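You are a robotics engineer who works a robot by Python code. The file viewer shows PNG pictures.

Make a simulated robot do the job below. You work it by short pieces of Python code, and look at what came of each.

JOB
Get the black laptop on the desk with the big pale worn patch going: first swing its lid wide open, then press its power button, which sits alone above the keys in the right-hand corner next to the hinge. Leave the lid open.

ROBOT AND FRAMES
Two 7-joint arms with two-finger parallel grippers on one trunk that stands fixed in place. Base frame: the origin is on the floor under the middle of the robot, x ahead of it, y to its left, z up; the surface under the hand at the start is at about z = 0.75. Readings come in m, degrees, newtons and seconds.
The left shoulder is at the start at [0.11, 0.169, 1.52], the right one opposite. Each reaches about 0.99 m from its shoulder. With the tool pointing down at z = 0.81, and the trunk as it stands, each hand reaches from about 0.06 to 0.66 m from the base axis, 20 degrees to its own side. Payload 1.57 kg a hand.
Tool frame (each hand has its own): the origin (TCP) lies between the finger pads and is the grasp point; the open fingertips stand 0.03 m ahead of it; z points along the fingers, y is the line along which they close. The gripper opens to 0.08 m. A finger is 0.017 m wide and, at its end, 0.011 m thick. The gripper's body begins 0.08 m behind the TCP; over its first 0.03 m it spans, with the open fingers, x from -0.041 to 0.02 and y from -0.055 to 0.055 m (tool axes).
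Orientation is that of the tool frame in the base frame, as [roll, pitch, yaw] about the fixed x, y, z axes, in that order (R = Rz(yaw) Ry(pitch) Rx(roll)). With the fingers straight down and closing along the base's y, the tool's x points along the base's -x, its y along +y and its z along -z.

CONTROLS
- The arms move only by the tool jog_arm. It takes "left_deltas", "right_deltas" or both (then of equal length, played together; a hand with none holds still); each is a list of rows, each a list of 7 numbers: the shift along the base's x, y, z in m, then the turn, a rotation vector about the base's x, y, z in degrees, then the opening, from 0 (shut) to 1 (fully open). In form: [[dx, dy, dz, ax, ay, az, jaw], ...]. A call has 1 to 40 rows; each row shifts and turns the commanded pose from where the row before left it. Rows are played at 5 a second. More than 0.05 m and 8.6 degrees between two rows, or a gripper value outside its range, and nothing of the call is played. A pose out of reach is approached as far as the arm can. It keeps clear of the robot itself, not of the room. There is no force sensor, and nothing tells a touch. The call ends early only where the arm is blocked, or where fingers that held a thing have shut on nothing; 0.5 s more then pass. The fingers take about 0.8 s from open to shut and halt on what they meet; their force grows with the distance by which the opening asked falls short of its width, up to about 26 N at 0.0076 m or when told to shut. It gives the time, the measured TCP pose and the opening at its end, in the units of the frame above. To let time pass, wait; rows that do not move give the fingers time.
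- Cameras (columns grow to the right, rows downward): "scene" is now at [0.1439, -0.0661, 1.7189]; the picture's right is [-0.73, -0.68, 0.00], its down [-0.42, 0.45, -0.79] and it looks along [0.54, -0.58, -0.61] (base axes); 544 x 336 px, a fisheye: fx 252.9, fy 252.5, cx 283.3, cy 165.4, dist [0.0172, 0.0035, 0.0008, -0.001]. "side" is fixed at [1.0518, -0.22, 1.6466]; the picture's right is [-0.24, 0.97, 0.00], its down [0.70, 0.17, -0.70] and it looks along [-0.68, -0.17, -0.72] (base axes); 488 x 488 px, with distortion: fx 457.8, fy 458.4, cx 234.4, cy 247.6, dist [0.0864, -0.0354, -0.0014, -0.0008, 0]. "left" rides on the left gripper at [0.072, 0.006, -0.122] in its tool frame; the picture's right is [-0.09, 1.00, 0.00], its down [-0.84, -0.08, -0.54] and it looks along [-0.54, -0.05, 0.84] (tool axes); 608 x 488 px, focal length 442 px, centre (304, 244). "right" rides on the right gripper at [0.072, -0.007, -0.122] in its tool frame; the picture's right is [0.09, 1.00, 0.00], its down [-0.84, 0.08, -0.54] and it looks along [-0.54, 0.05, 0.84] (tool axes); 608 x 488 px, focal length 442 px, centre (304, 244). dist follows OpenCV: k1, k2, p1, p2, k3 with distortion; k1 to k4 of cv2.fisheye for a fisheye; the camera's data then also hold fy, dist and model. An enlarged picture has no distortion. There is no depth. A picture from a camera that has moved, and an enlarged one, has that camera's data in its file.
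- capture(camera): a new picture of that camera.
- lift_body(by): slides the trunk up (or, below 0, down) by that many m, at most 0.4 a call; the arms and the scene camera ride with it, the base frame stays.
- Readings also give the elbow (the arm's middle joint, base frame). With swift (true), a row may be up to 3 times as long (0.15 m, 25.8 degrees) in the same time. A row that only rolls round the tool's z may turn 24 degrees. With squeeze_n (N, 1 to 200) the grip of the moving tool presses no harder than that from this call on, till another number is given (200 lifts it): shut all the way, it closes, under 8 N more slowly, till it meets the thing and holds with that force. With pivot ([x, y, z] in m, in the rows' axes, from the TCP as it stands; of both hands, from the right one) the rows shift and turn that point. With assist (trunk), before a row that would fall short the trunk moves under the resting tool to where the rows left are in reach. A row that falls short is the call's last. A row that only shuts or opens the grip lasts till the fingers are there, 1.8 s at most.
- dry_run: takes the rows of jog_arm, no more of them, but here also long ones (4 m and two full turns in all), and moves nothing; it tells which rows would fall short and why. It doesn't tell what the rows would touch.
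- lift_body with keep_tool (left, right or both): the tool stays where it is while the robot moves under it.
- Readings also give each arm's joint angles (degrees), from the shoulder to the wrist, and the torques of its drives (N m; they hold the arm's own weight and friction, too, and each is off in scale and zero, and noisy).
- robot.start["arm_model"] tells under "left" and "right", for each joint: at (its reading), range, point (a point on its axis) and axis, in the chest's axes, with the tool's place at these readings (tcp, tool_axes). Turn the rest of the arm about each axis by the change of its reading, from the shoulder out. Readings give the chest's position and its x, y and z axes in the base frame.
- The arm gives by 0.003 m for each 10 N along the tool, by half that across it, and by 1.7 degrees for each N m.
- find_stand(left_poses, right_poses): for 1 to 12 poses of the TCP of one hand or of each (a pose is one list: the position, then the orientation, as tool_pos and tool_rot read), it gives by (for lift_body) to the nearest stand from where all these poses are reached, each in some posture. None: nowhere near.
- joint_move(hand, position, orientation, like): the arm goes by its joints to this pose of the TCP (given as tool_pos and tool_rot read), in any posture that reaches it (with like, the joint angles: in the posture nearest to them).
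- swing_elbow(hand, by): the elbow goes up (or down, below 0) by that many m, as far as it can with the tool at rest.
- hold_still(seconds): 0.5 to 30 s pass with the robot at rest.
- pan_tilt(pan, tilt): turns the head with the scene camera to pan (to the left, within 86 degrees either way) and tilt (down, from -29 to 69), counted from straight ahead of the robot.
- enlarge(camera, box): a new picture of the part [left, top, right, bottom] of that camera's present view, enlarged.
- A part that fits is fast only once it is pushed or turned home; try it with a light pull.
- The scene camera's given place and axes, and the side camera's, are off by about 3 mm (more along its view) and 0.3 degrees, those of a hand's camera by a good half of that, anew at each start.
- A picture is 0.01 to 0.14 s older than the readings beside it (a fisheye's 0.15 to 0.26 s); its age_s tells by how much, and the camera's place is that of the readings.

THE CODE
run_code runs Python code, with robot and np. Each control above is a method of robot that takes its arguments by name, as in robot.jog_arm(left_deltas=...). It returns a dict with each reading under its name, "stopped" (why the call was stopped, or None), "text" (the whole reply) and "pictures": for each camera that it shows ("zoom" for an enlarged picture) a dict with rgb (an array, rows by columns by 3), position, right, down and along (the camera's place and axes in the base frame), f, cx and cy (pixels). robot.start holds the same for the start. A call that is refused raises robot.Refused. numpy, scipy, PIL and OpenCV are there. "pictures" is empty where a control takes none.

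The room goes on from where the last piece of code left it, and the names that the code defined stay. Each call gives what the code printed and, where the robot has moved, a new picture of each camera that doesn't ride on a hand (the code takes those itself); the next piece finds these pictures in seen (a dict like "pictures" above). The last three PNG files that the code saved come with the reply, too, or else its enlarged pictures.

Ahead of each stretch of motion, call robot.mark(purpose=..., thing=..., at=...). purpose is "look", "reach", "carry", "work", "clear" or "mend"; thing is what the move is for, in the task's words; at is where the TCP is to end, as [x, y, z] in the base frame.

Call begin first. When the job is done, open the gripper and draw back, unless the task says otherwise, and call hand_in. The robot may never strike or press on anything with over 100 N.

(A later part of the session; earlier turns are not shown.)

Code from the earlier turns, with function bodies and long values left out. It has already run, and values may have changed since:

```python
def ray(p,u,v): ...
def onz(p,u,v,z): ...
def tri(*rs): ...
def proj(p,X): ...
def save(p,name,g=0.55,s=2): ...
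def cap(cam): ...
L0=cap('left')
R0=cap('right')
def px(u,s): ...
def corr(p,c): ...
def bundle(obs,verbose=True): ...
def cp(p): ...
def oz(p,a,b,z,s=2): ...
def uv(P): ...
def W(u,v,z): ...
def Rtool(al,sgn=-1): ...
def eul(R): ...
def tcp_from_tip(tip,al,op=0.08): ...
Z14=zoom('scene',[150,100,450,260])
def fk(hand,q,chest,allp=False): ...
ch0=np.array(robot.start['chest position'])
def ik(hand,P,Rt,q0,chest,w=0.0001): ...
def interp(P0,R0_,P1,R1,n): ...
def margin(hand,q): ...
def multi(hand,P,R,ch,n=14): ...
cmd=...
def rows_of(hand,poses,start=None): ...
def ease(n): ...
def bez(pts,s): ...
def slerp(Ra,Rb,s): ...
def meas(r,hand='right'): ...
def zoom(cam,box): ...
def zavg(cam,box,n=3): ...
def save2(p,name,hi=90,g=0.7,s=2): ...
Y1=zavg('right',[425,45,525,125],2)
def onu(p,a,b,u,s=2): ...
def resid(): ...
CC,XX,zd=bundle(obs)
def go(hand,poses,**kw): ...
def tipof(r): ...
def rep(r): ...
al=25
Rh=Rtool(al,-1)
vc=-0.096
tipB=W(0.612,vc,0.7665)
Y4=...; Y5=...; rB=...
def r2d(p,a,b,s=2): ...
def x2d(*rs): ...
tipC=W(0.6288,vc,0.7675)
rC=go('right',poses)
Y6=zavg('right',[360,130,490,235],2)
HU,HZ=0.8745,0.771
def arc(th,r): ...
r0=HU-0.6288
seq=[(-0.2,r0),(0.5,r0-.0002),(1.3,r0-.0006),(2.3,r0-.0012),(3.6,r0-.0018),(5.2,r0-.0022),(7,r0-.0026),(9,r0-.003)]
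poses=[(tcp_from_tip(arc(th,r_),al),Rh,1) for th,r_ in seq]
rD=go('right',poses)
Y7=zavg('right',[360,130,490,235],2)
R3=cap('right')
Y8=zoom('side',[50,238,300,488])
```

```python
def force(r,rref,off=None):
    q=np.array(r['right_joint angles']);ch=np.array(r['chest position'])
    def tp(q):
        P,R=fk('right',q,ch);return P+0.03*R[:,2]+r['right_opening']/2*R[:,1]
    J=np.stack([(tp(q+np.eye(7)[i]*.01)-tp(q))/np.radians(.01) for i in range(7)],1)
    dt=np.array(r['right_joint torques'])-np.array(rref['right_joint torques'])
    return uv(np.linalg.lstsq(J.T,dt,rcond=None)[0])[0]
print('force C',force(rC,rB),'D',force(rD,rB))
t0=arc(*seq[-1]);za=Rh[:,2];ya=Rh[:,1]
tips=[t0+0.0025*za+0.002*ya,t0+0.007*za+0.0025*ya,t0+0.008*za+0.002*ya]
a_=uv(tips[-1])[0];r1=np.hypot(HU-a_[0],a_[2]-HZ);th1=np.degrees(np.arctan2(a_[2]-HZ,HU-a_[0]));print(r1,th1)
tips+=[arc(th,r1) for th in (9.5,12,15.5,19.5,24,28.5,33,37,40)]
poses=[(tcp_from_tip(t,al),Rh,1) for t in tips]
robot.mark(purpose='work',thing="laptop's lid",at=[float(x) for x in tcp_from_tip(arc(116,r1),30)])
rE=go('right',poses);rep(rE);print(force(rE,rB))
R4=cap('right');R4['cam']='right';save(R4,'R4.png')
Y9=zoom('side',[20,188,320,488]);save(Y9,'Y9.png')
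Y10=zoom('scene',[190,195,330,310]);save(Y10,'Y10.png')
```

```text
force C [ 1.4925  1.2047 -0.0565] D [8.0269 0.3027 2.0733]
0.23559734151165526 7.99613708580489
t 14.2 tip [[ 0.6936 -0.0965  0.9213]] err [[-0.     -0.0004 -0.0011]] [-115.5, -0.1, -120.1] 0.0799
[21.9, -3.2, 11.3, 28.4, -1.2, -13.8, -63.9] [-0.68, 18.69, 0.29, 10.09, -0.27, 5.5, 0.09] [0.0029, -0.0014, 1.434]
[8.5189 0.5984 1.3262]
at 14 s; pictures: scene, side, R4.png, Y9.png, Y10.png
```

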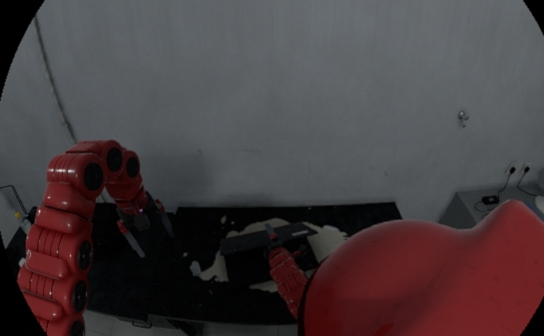

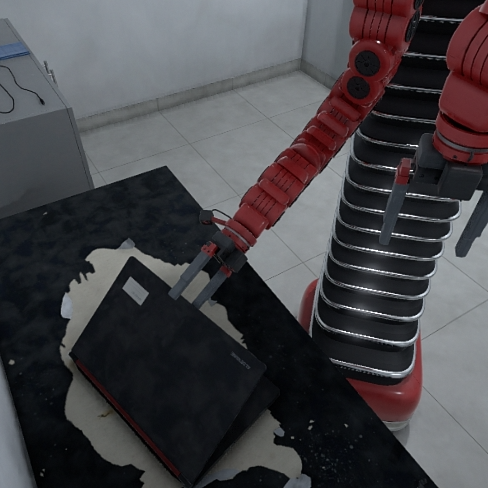

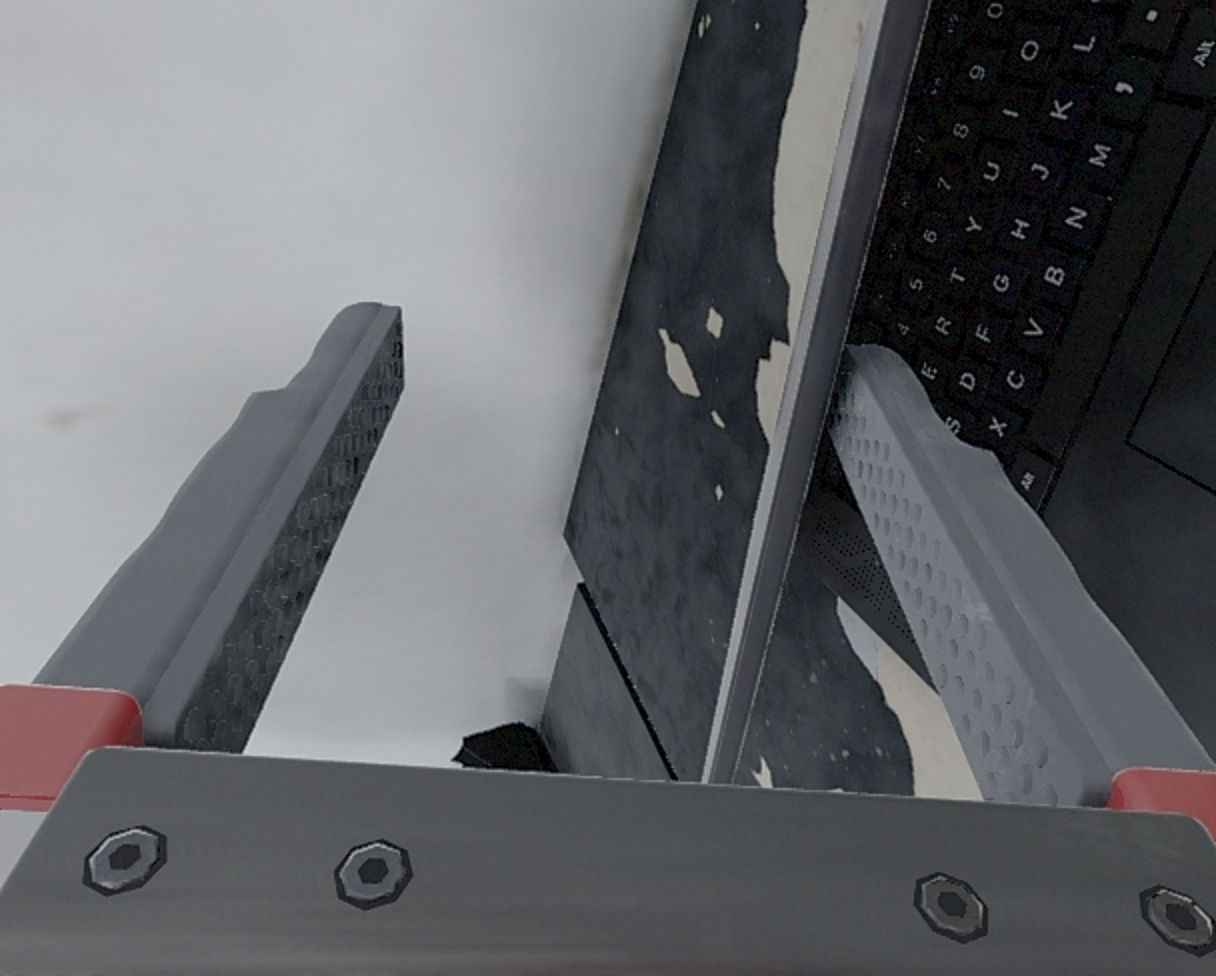

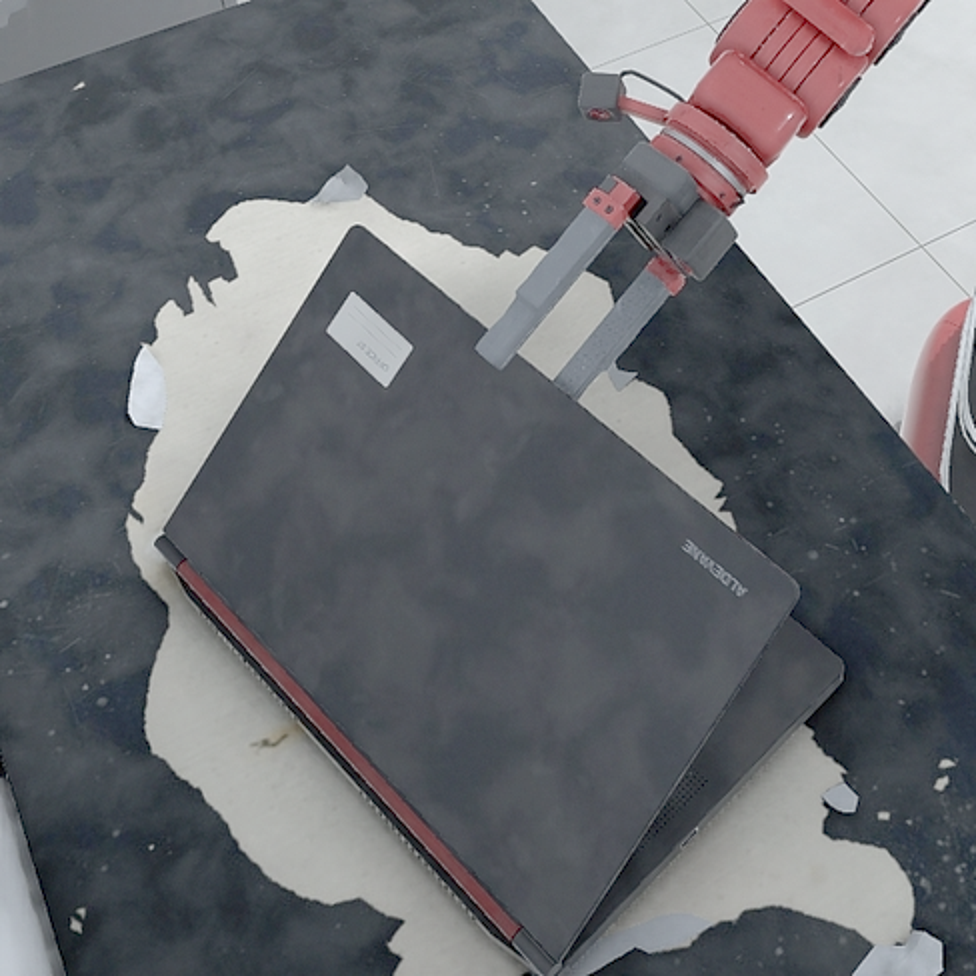

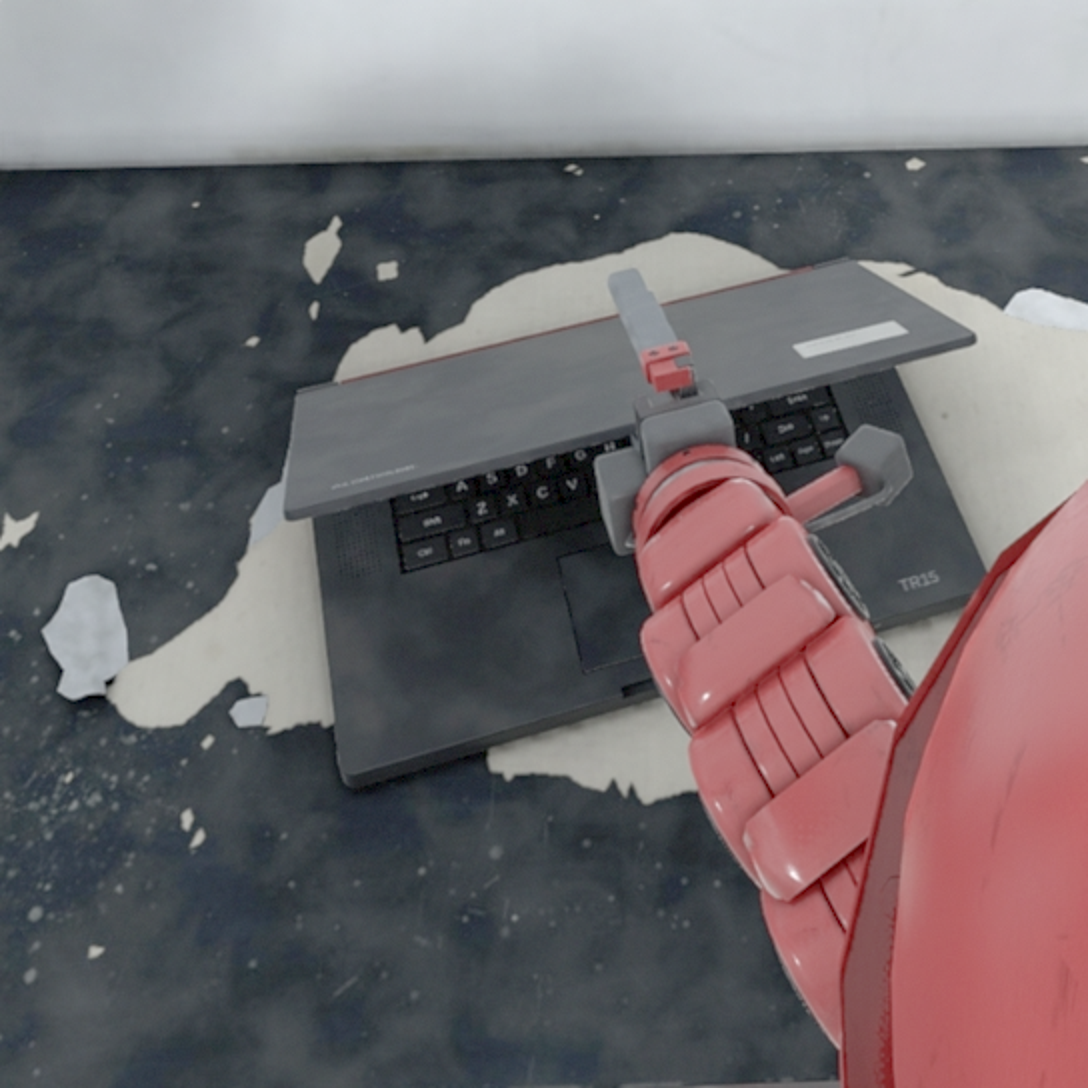

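```python
e1=x2d(r2d(R4,838,385),r2d(Y9,600,418));print(e1,np.hypot(HU-e1[0],e1[1]-HZ),np.degrees(np.arctan2(e1[1]-HZ,HU-e1[0])))
t_=uv(tipof(rE))[0];print(np.hypot(HU-t_[0],t_[2]-HZ))
ths=40+(100-40)*ease(14)
def alof(th): return 25+6*np.clip((th-50)/60,0,1)
poses=[(tcp_from_tip(arc(th,r1+0.001),alof(th)),Rtool(alof(th),-1),1) for th in ths]
more=[(tcp_from_tip(arc(th,r1+0.001),alof(th)),Rtool(alof(th),-1),1) for th in (105,110,114,118)]
print(robot.dry_run(right_deltas=rows_of('right',poses+more))['text'])
```

```text
[0.6806 0.9305] 0.2510788294702264 39.44803977657905
0.23523073749634146
right hand would fall short: row 18 (row 18: the arm can't take that pose from this posture; short by 0.014 m and 0.0 degrees; the last pose is in reach with the trunk moved by -0.05 m; with assist the robot looks for a place from which the rows are in reach)
at 14 s; pictures: scene, side
```

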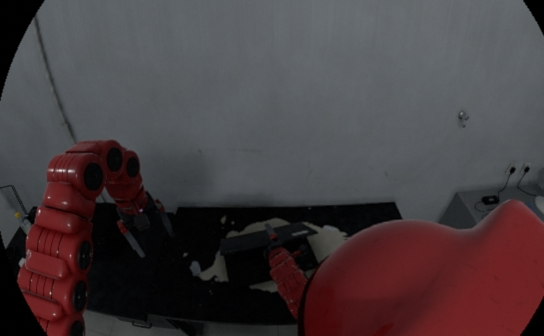

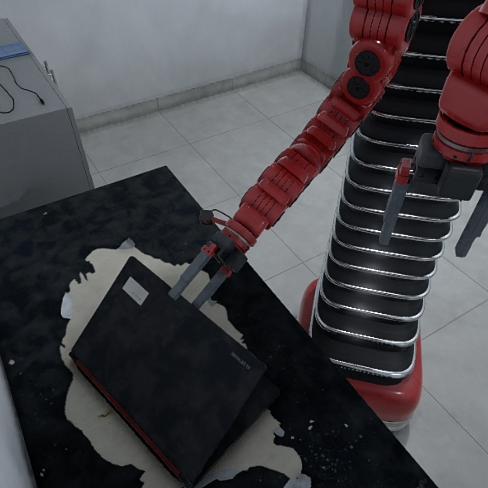

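```python
r2=r1+0.002
poses=[(tcp_from_tip(arc(th,r1+0.002*min(1,(th-40)/15)),alof(th)),Rtool(alof(th),-1),1) for th in ths]
rF=go('right',poses);rep(rF);print(force(rF,rB))
R5=cap('right');R5['cam']='right';save(R5,'R5.png')
Y11=zoom('side',[0,188,300,488]);save(Y11,'Y11.png')
Y12=zoom('scene',[190,180,340,300]);save(Y12,'Y12.png')
for a in (50,60,70):
    ps=[list(tcp_from_tip(W(0.85,-0.26,z),a,0))+list(eul(Rtool(a,-1))) for z in (0.76,0.85)]+[list(tcp_from_tip(arc(118,r2),31))+list(eul(Rtool(31,-1)))]
    print(a,robot.find_stand(right_poses=[[float(x) for x in p] for p in ps])['text'])
```

```text
t 17.6 tip [[ 0.9151 -0.096   1.0056]] err [[-0.0007  0.      0.0006]] [-120.0, 0.0, -119.9] 0.0799
[11.5, 13.9, 14.5, 14.2, 18.2, -13.8, -86.0] [-0.35, 17.53, 2.75, 4.8, 0.04, 2.25, 0.03] [0.0047, -0.0022, 1.4346]
[19.0162 -2.365  -6.5157]
50 by: -0.3
60 by: -0.4
70 by: -0.4
at 18 s; pictures: scene, side, R5.png, Y11.png, Y12.png
```

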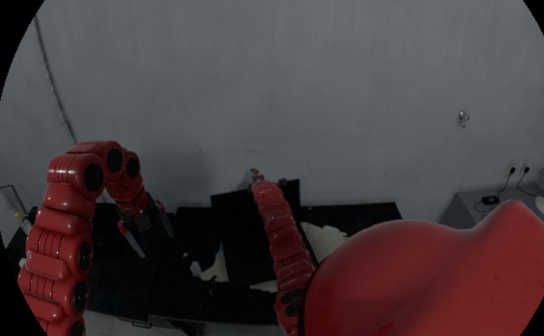

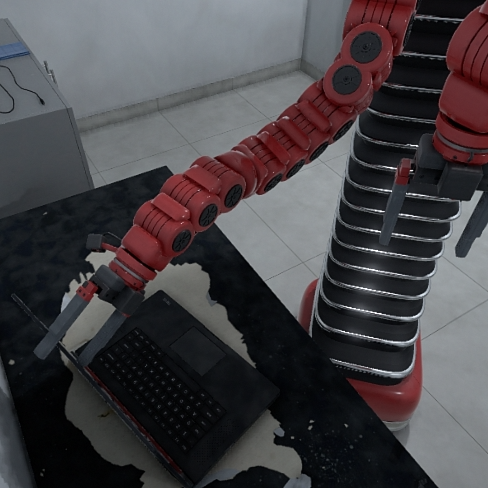

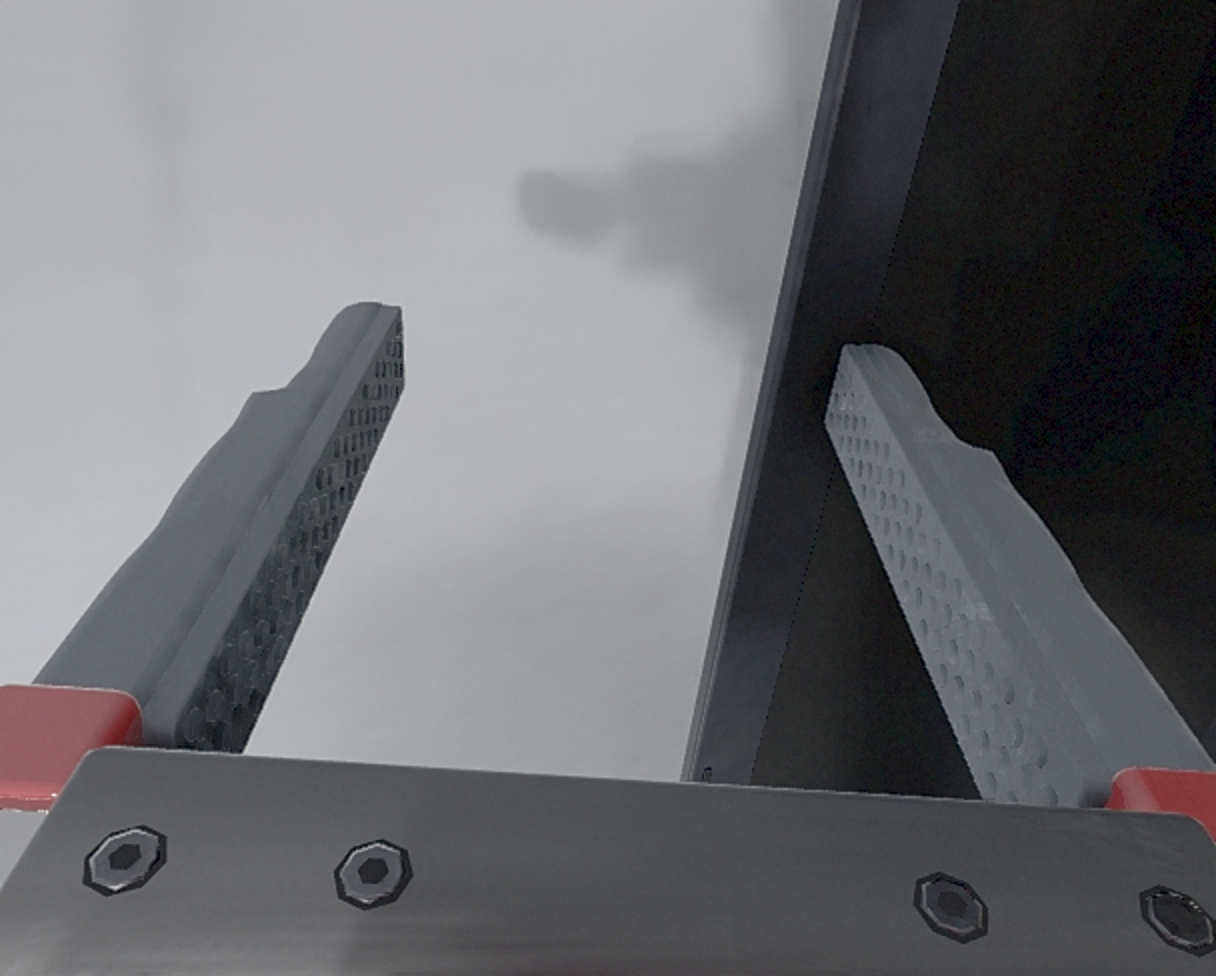

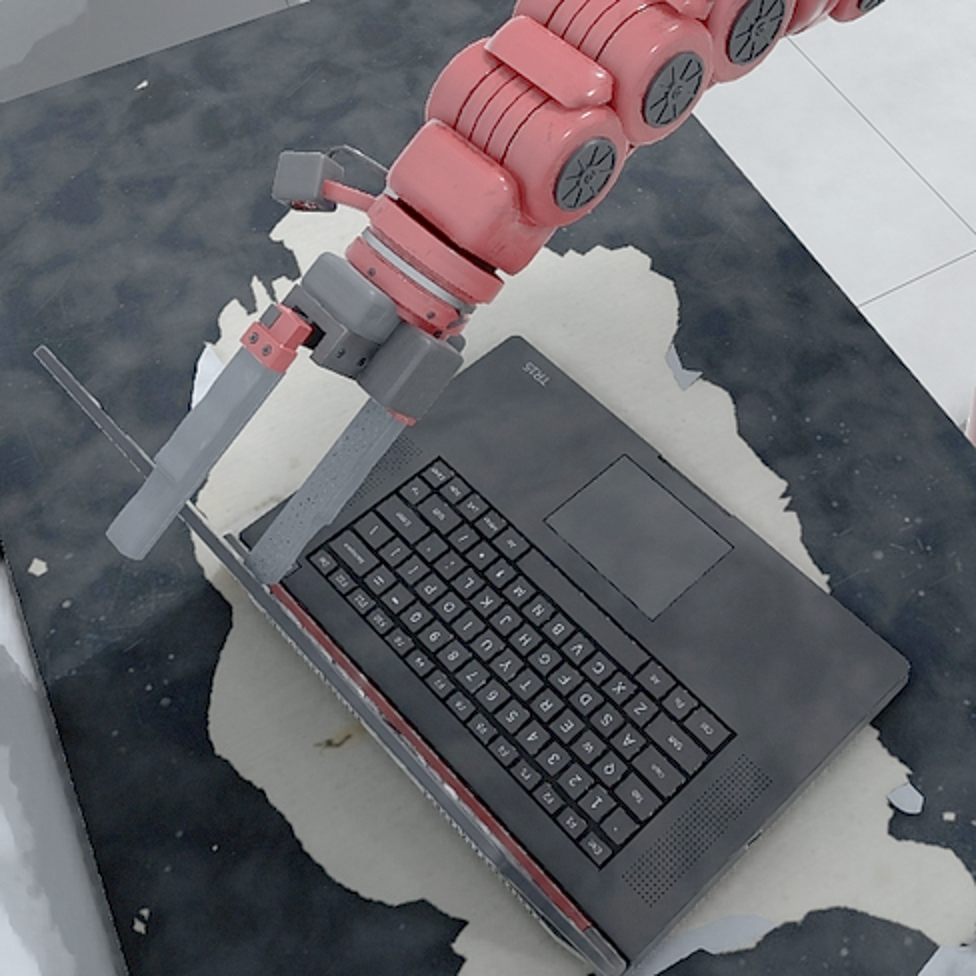

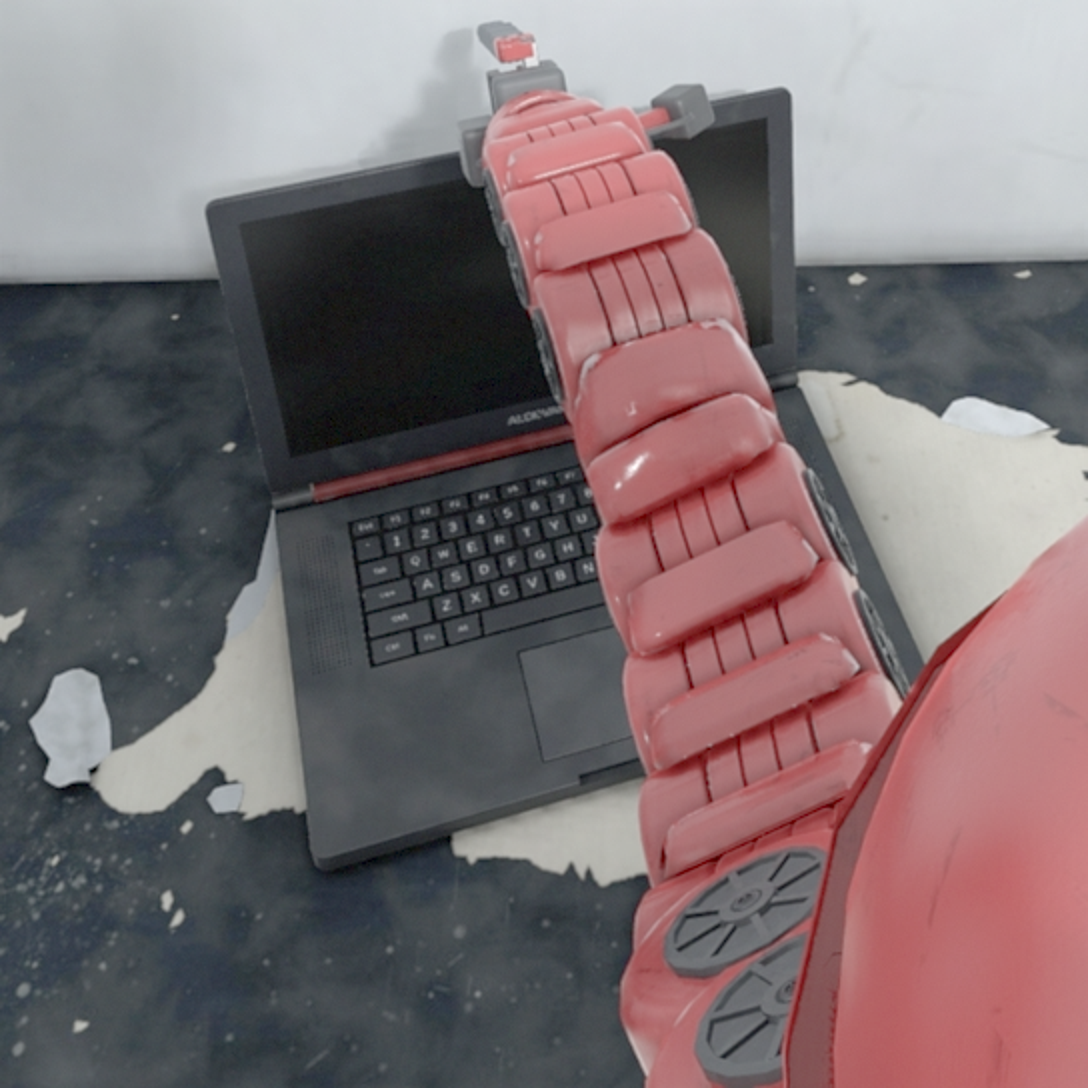

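```python
Y13=zavg('side',[60,325,130,395],2);save2(Y13,'Y13.png',hi=110)
Y14=zavg('side',[150,320,230,400],2);save2(Y14,'Y14.png',hi=110)
L1=cap('left');L1['cam']='left';save(L1,'L1.png')
```

```text
at 18 s; pictures: Y13.png, Y14.png, L1.png
```

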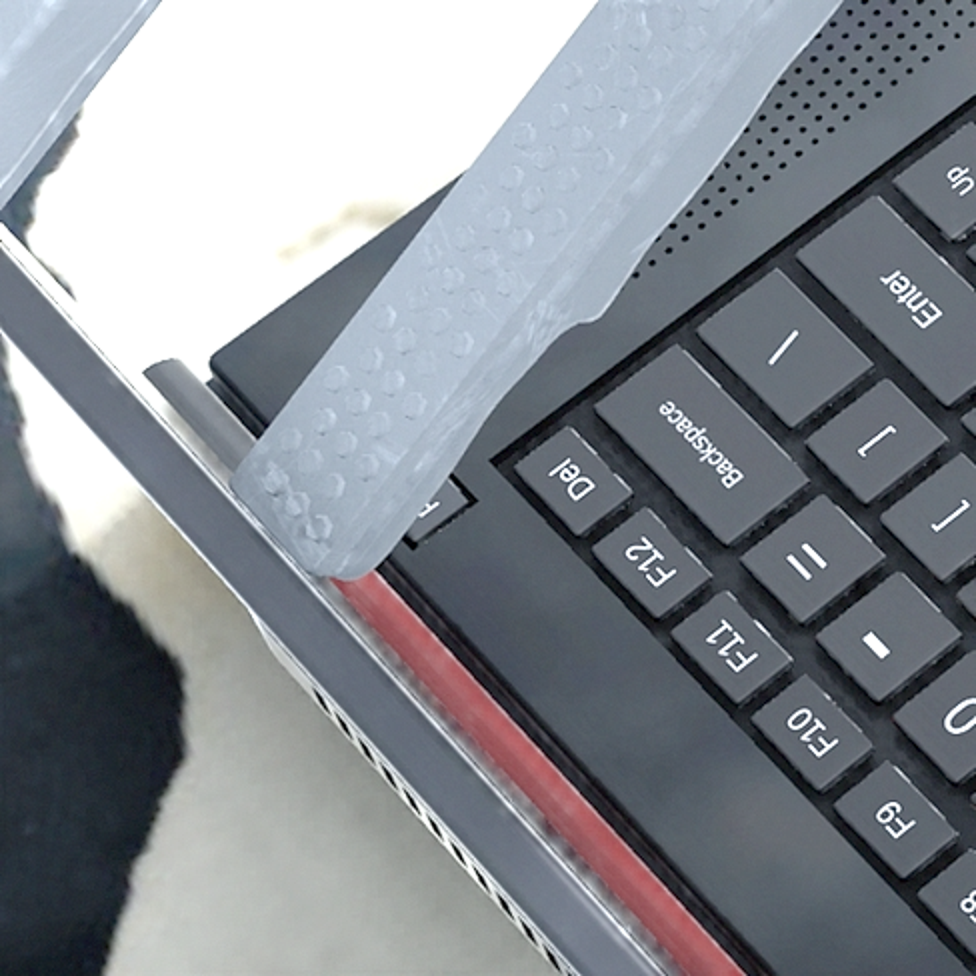

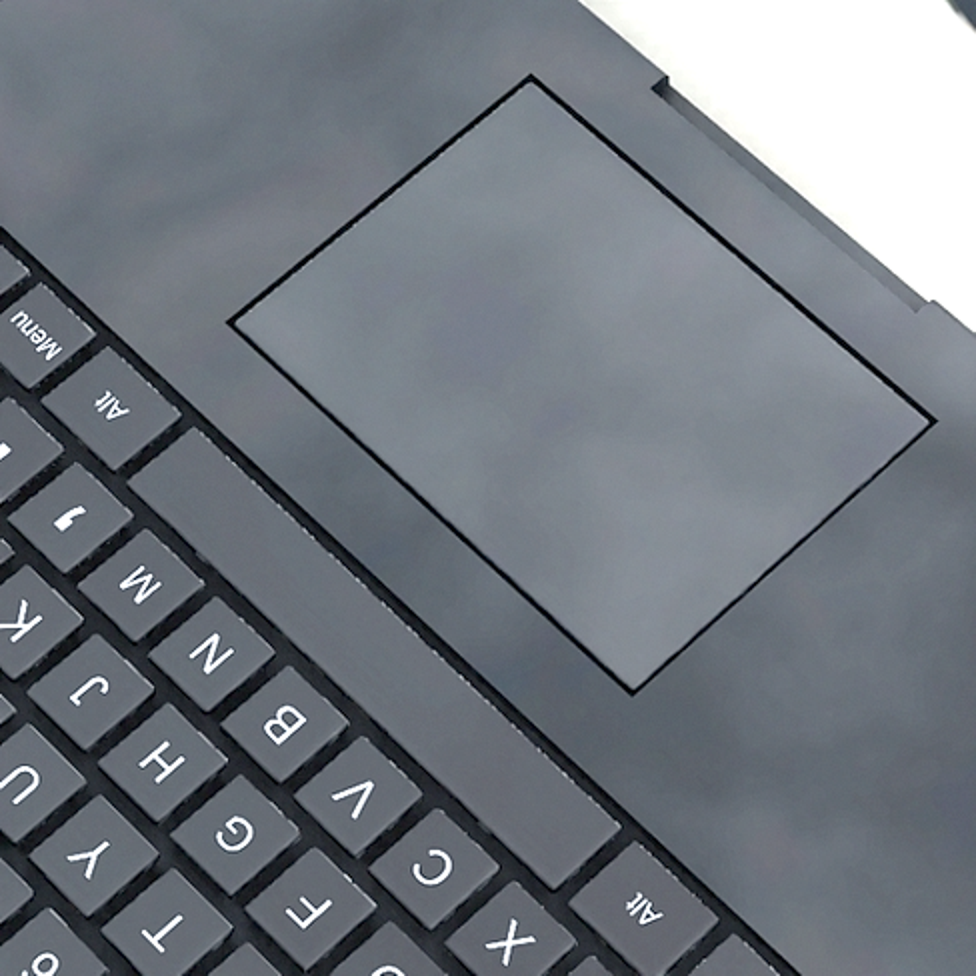

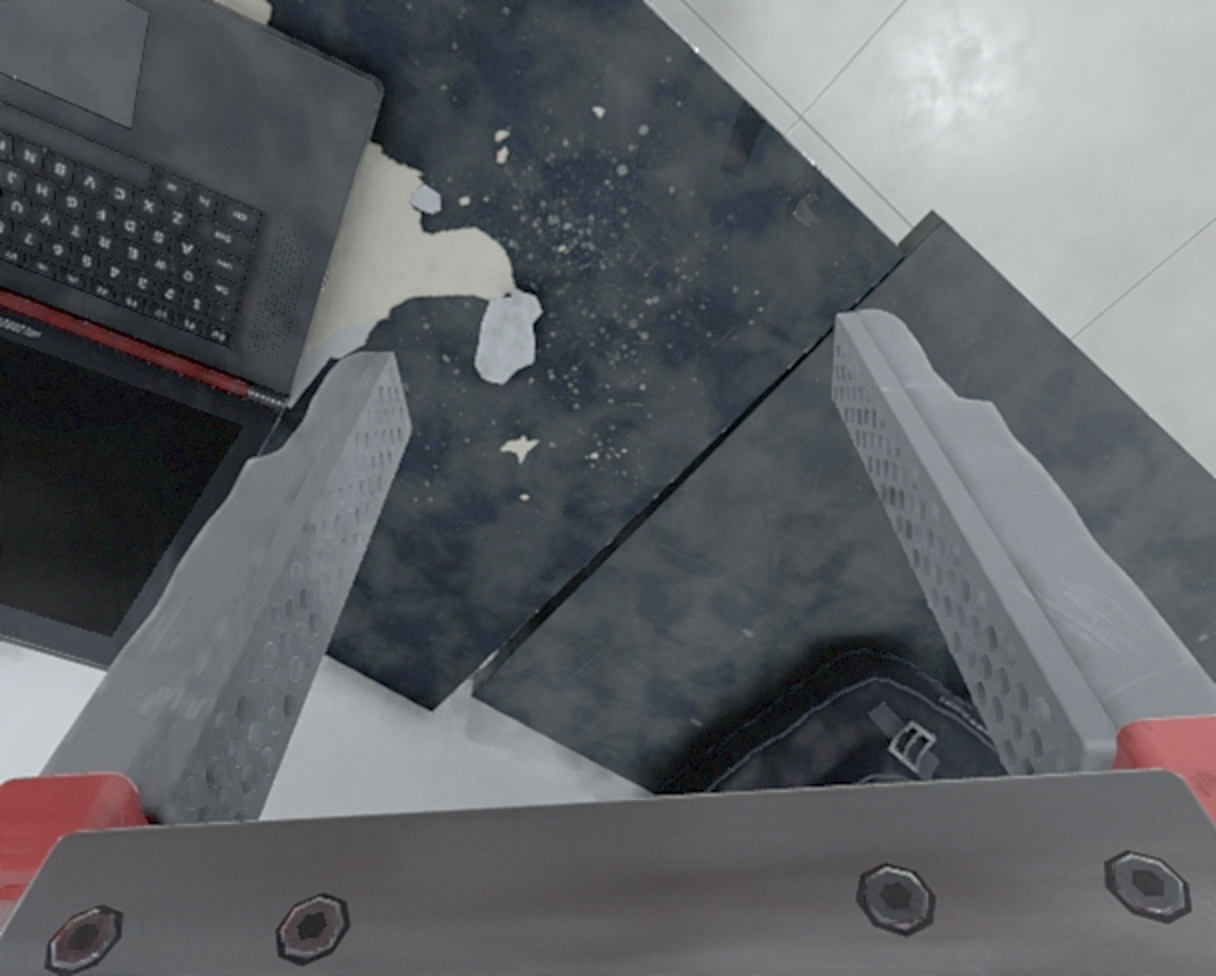

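```python
def t3(*l): 
    x,e=tri(*[ray(cp(p),px(a,2),px(b,2)) for p,a,b in l]);return uv(x)[0],np.round(e,4)
print('pad',t3((Y14,937,422),(Y12,543,761)),t3((Y14,633,695),(Y12,518,650),(L1,132,127)))
print('C',t3((Y14,433,866),(Y12,499,594),(L1,120,194)))
zk=0.7715
for n,(a,b) in dict(b1=(475,501),b2=(415,549),well=(491,461),dele=(573,480),corner=(210,365)).items(): print(n,uv(oz(Y13,a,b,zk)))
qF=np.array(rF['right_joint angles'])
for dz in(-0.2,-0.25,-0.3,-0.35):
    ch=ch0+[0,0,dz]
    q,e=ik('right',*cmd['right'],qF,ch);print(dz,q.round(0),round(e,3),round(margin('right',q)))
    for a in (40,45,50,55,60):
        q2,e=ik('right',tcp_from_tip(W(0.85,-0.235,0.765),a,0),Rtool(a,-1),q,ch);print('   ',a,q2.round(0),round(e,3),round(margin('right',q2)))
```

```text
pad (array([ 0.6456, -0.0429,  0.7707]), array([0.0002, 0.0002])) (array([ 0.7189, -0.0438,  0.7698]), array([0.0006, 0.0014, 0.0017]))
C (array([ 0.7635, -0.0428,  0.7708]), array([0.0017, 0.003 , 0.0016]))
b1 [[ 0.8515 -0.2358  0.7715]]
b2 [[ 0.8626 -0.2354  0.7715]]
well [[ 0.8458 -0.2399  0.7715]]
dele [[ 0.839  -0.228   0.7715]]
corner [[ 0.8663 -0.2856  0.7715]]
-0.2 [  2.  21.  25.  20.  26. -29. -82.] 0.0 22
    40 [ 23.  12.  19.  18.  36. -21. -95.] 0.0 35
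    45 [ 22.  13.  19.  17.  35. -23. -96.] 0.0 34
    50 [ 22.  15.  19.  16.  34. -24. -97.] 0.0 34
    55 [  21.   16.   18.   15.   31.  -26. -100.] 0.0 35
    60 [  22.   18.   17.   13.   27.  -27. -102.] 0.0 36
-0.25 [  0.  24.  26.  20.  24. -31. -85.] 0.0 21
    40 [ 23.  13.  21.  21.  37. -24. -89.] 0.0 30
    45 [ 22.  14.  21.  20.  38. -26. -91.] 0.0 29
    50 [ 20.  15.  22.  18.  37. -28. -93.] 0.0 29
    55 [ 19.  17.  21.  17.  35. -29. -96.] 0.0 29
    60 [  19.   18.   21.   15.   31.  -30. -100.] 0.0 27
-0.3 [ -0.  27.  25.  19.  20. -32. -90.] 0.0 20
    40 [ 24.  14.  22.  23.  39. -27. -85.] 0.0 28
    45 [ 22.  15.  23.  21.  40. -29. -87.] 0.0 27
    50 [ 20.  16.  23.  20.  40. -31. -90.] 0.0 25
    55 [ 18.  18.  23.  18.  37. -32. -94.] 0.0 22
    60 [ 17.  20.  23.  16.  33. -33. -98.] 0.0 19
-0.35 [  1.  30.  22.  18.  13. -33. -95.] 0.0 17
    40 [ 26.  16.  22.  24.  40. -31. -83.] 0.0 25
    45 [ 24.  17.  23.  23.  41. -32. -86.] 0.0 21
    50 [ 21.  18.  24.  21.  41. -33. -89.] 0.0 17
    55 [ 18.  20.  24.  19.  38. -34. -93.] 0.0 14
    60 [ 16.  21.  25.  16.  34. -35. -98.] 0.0 12
at 18 s; pictures: none, as the robot has not moved
```

```python
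def fl(P,R): return [float(x) for x in list(P)+list(eul(R))]
for a in (50,60,70):
    print(a,[robot.find_stand(right_poses=[fl(tcp_from_tip(W(0.857,-0.248,z),a,0),Rtool(a,-1))])['text'] for z in (0.77,0.85)])
print(robot.find_stand(right_poses=[fl(tcp_from_tip(arc(118,r2),31),Rtool(31,-1))])['text'])
for a in (50,60,70):
    ps=[(tcp_from_tip(W(0.82,-0.2,0.9),a,0),Rtool(a,-1),0),(tcp_from_tip(W(0.857,-0.248,0.77),a,0),Rtool(a,-1),0)]
    print(a,robot.dry_run(right_deltas=rows_of('right',ps))['text'])
for dz in(0,-0.05,-0.1,-0.15):
    ch=ch0+[0,0,dz]
    q,e=ik('right',*cmd['right'],qF,ch);print(dz,q.round(0),round(e,3),round(margin('right',q)))
    for a in (50,60,70):
        q2,e=ik('right',tcp_from_tip(W(0.857,-0.248,0.765),a,0),Rtool(a,-1),q,ch);print('   ',a,q2.round(0),round(e,3),round(margin('right',q2)))
```

```text
50 ['by: -0.3', 'by: -0.2']
60 ['by: -0.4', 'by: -0.3']
70 ['by: -0.5', 'by: -0.4']
by: -0.3
50 right hand would fall short: row 2 (row 2: the arm can't take that pose from this posture; short by 0.056 m and 0.0 degrees; the last pose is in reach with the trunk moved by -0.1 m; with assist the robot looks for a place from which the rows are in reach)
60 right hand would fall short: row 2 (row 2: the arm can't take that pose from this posture; short by 0.075 m and 0.0 degrees; the last pose is in reach with the trunk moved by -0.15 m; with assist the robot looks for a place from which the rows are in reach)
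70 right hand would fall short: row 2 (row 2: the arm can't take that pose from this posture; short by 0.114 m and 0.0 degrees; the last pose is in reach with the trunk moved by -0.25 m; with assist the robot looks for a place from which the rows are in reach)
0 [  6.  15.  18.  16.  17. -18. -81.] 0.0 37
    50 [  38.   15.    4.    7.   16.  -10. -110.] 0.361 62
    60 [  37.   16.    4.    6.   12.  -13. -107.] 0.392 63
    70 [  36.   17.    4.    6.    8.  -16. -104.] 0.453 60
-0.05 [  4.  16.  20.  18.  20. -22. -79.] 0.0 31
    50 [  39.   16.    4.    6.   19.  -12. -113.] 0.202 59
    60 [  37.   17.    4.    6.   13.  -15. -108.] 0.246 59
    70 [  36.   18.    4.    6.    9.  -18. -105.] 0.322 56
-0.1 [  3.  17.  23.  19.  23. -24. -78.] 0.0 27
    50 [  40.   18.    4.    6.   21.  -14. -116.] 0.059 56
    60 [  38.   19.    4.    6.   13.  -17. -109.] 0.119 54
    70 [  37.   20.    4.    6.    9.  -20. -105.] 0.21 51
-0.15 [  3.  19.  24.  20.  25. -27. -79.] 0.0 24
    50 [  30.   16.   12.   12.   28.  -20. -108.] 0.0 48
    60 [  38.   21.    5.    6.   13.  -20. -109.] 0.015 48
    70 [  37.   22.    4.    6.    8.  -23. -105.] 0.119 46
at 18 s; pictures: scene, side
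```

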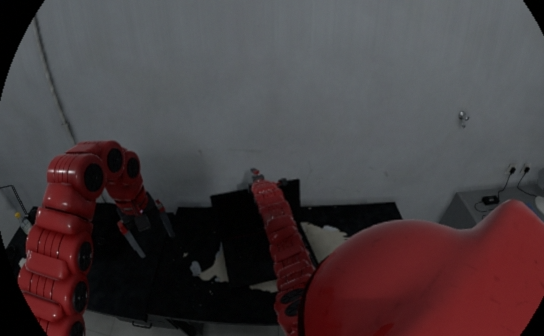

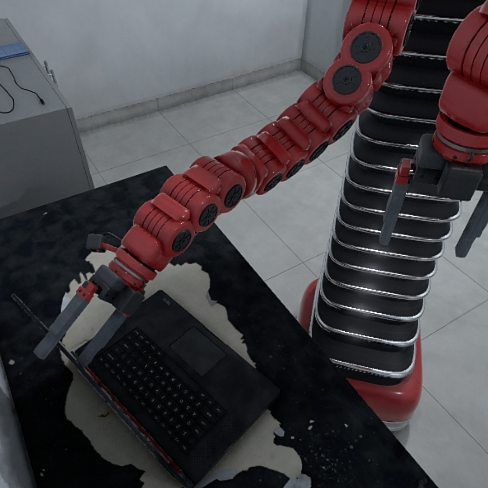

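```python
Z14['cam']='scene'
w,e=t3((R4,60,418),(Z14,206,442));print('wall mark',w,e)
dr=uv([oz(R0,0,200,zd,1.5),oz(R0,470,582,zd,1.5),oz(L0,0,360,zd,1.5),oz(L0,325,532,zd,1.5)])
pf=np.polyfit(dr[:,1],dr[:,0],1);print('desk rear at mark',np.polyval(pf,w[1]),'at lid right',np.polyval(pf,-0.288),'at finger',np.polyval(pf,-0.105))
for th in (115,118,120,122): t=np.radians(th);print(th,HU-0.251*np.cos(t)+0.007*np.sin(t))
robot.mark(purpose='work',thing="laptop's lid",at=[float(x) for x in tcp_from_tip(arc(118,r2),31)])
rG=robot.lift_body(by=-0.2,keep_tool='right');print(rG['text']);rep(rG)
R6=cap('right');R6['cam']='right';save(R6,'R6.png',s=1.5)
```

```text
wall mark [1.1204 0.1101 1.104 ] [0.0003 0.0003]
desk rear at mark 1.1152600939537756 at lid right 1.0085238772041407 at finger 1.0575850522961932
115 0.9869213382061721
118 0.9985179954092711
120 1.006062177826491
122 1.0134460719956293
t: 21.2
left_tool_pos: [0.5883, -0.0872, 1.0524]
left_tool_rot: [179.9, -0.1, -180.0]
left_opening: 0.0801
left_joint angles: [21.1, 36.5, -30.7, 5.0, 19.2, -39.4, 48.3]
left_joint torques: [-0.67, 8.78, 3.33, 3.65, -0.07, 0.15, 0.09]
left_elbow: [0.4528, 0.0552, 1.273]
right_tool_pos: [0.739, -0.5401, 1.0558]
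right_tool_rot: [-120.2, -0.1, -120.1]
right_opening: 0.0799
right_joint angles: [13.4, 18.4, 17.4, 19.8, 21.0, -25.3, -84.5]
right_joint torques: [-0.11, 14.77, 1.43, 2.22, 0.01, 0.78, 0.0]
right_elbow: [0.4029, -0.3664, 1.0723]
trunk travel left (down, up): [-0.634, 0.256]
chest position: [0.0052, -0.0013, 1.2349]
chest axes: [[1.0, 0.0, -0.0031], [0.0, 1.0, 0.001], [0.0031, -0.001, 1.0]]
head pan, tilt: [-46.8, 37.5]
t 21.2 tip [[ 0.9159 -0.0977  1.0062]] err [[ 0.0003 -0.0016  0.0012]] [-120.2, -0.1, -120.1] 0.0799
[13.4, 18.4, 17.4, 19.8, 21.0, -25.3, -84.5] [-0.11, 14.77, 1.43, 2.22, 0.01, 0.78, 0.0] [0.0052, -0.0013, 1.2349]
at 21 s; pictures: scene, side, R6.png
```

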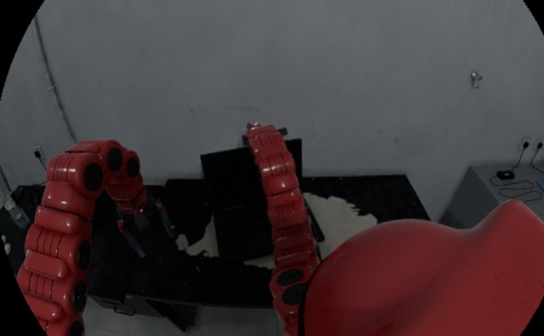

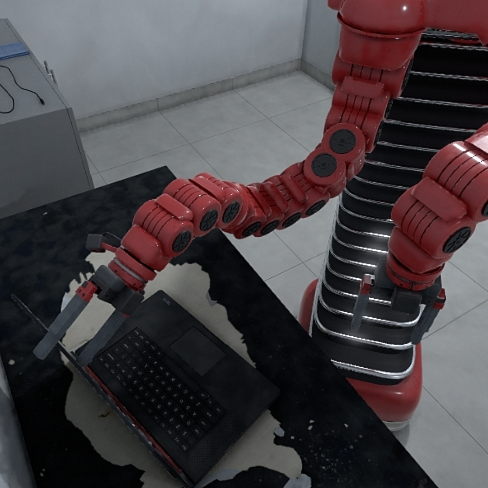

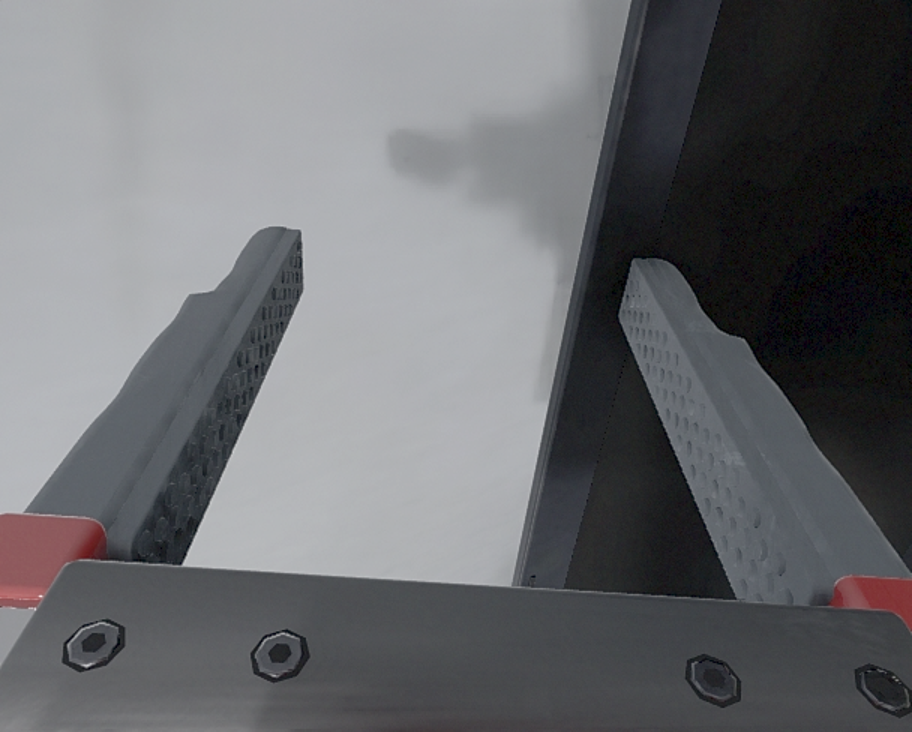

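```python
poses=[(tcp_from_tip(arc(th,r2),alof(th)),Rtool(alof(th),-1),1) for th in 100+18.3*ease(6)]
d=robot.dry_run(right_deltas=rows_of('right',poses));print(d['text'])
if 'every row' in d['text']:
    rH=go('right',poses);rep(rH)
    Y15=zoom('side',[0,238,300,488]);save(Y15,'Y15.png')
    Y16=zoom('scene',[180,110,350,280]);save(Y16,'Y16.png')
    L2=cap('left');L2['cam']='left';save(L2,'L2.png',s=1.5)
```

```text
every row is in reach
t 23.5 tip [[ 0.9868 -0.0964  0.9794]] err [[-0.0003 -0.0001 -0.0008]] [-121.1, -0.3, -119.9] 0.0799
[11.3, 24.7, 14.0, 8.9, 14.0, -17.5, -96.9] [-0.3, 16.28, -0.25, 2.44, 0.32, 0.67, 0.05] [0.0053, -0.0014, 1.2348]
at 23 s; pictures: scene, side, Y15.png, Y16.png, L2.png
```

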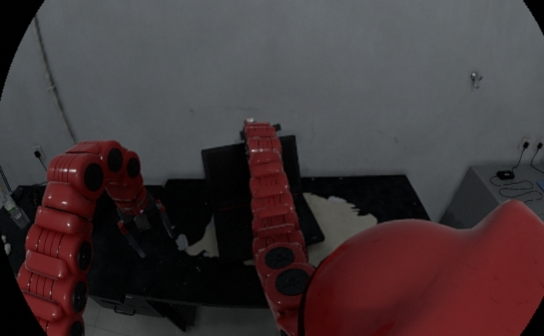

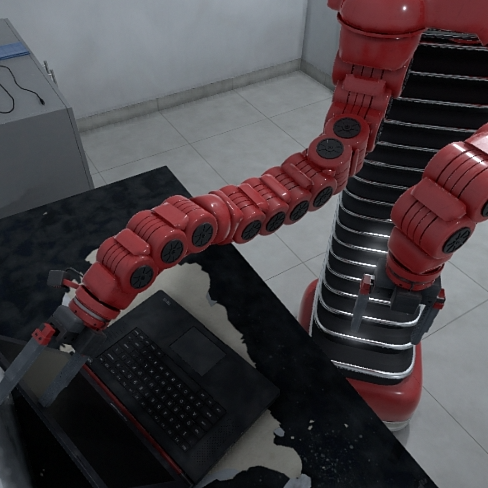

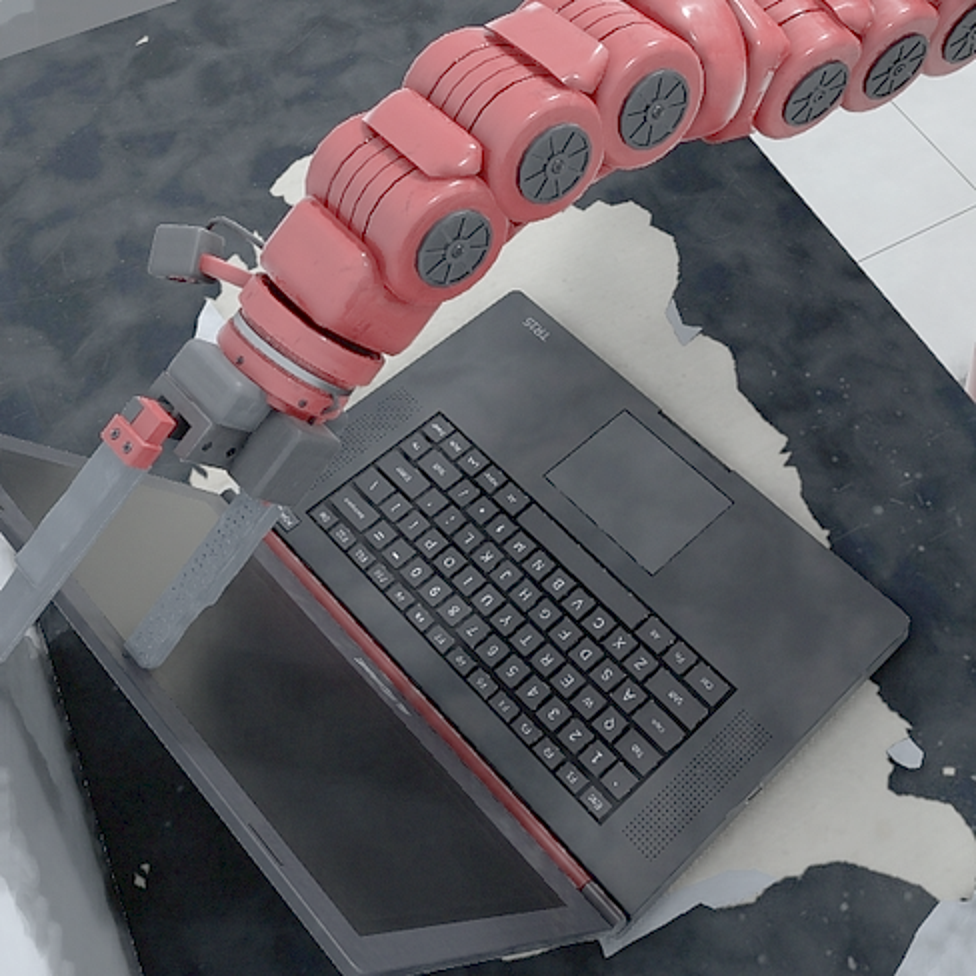

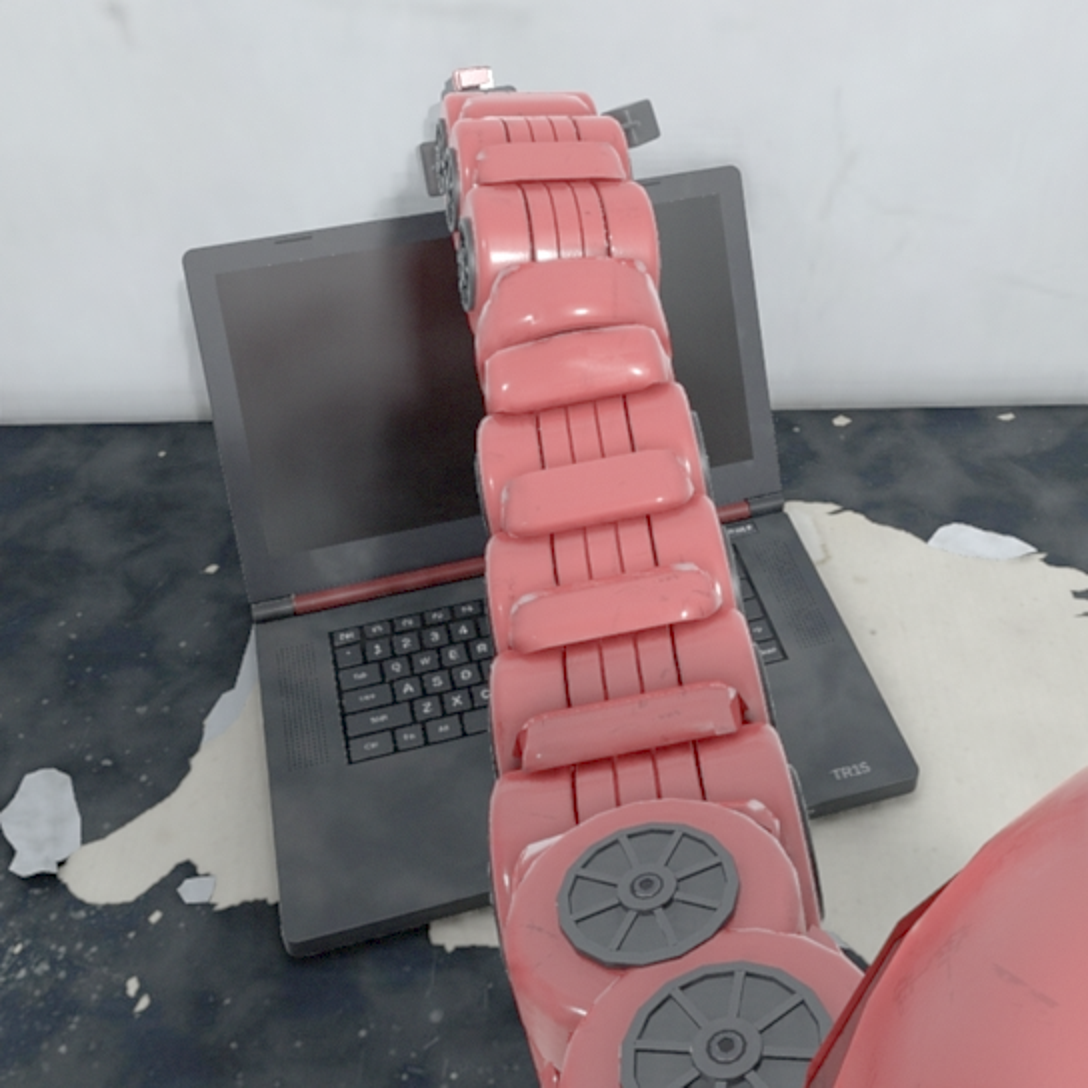

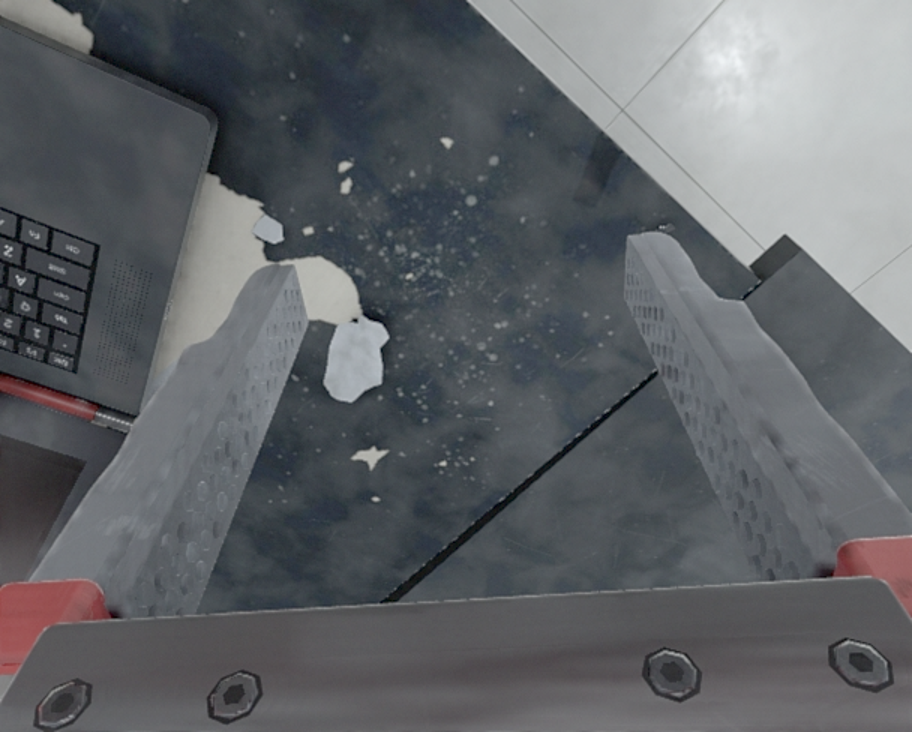

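```python
c=proj(seen['scene'],W(0.857,-0.245,0.771))[0];print(c)
Y17=zavg('scene',[c[0]-14,c[1]-14,c[0]+14,c[1]+14],2);save2(Y17,'Y17.png',hi=90)
Y18=zavg('side',[65,335,115,385],2);save2(Y18,'Y18.png',hi=110)
```

```text
[294.4656 198.1893]
at 23 s; pictures: Y17.png, Y18.png
```

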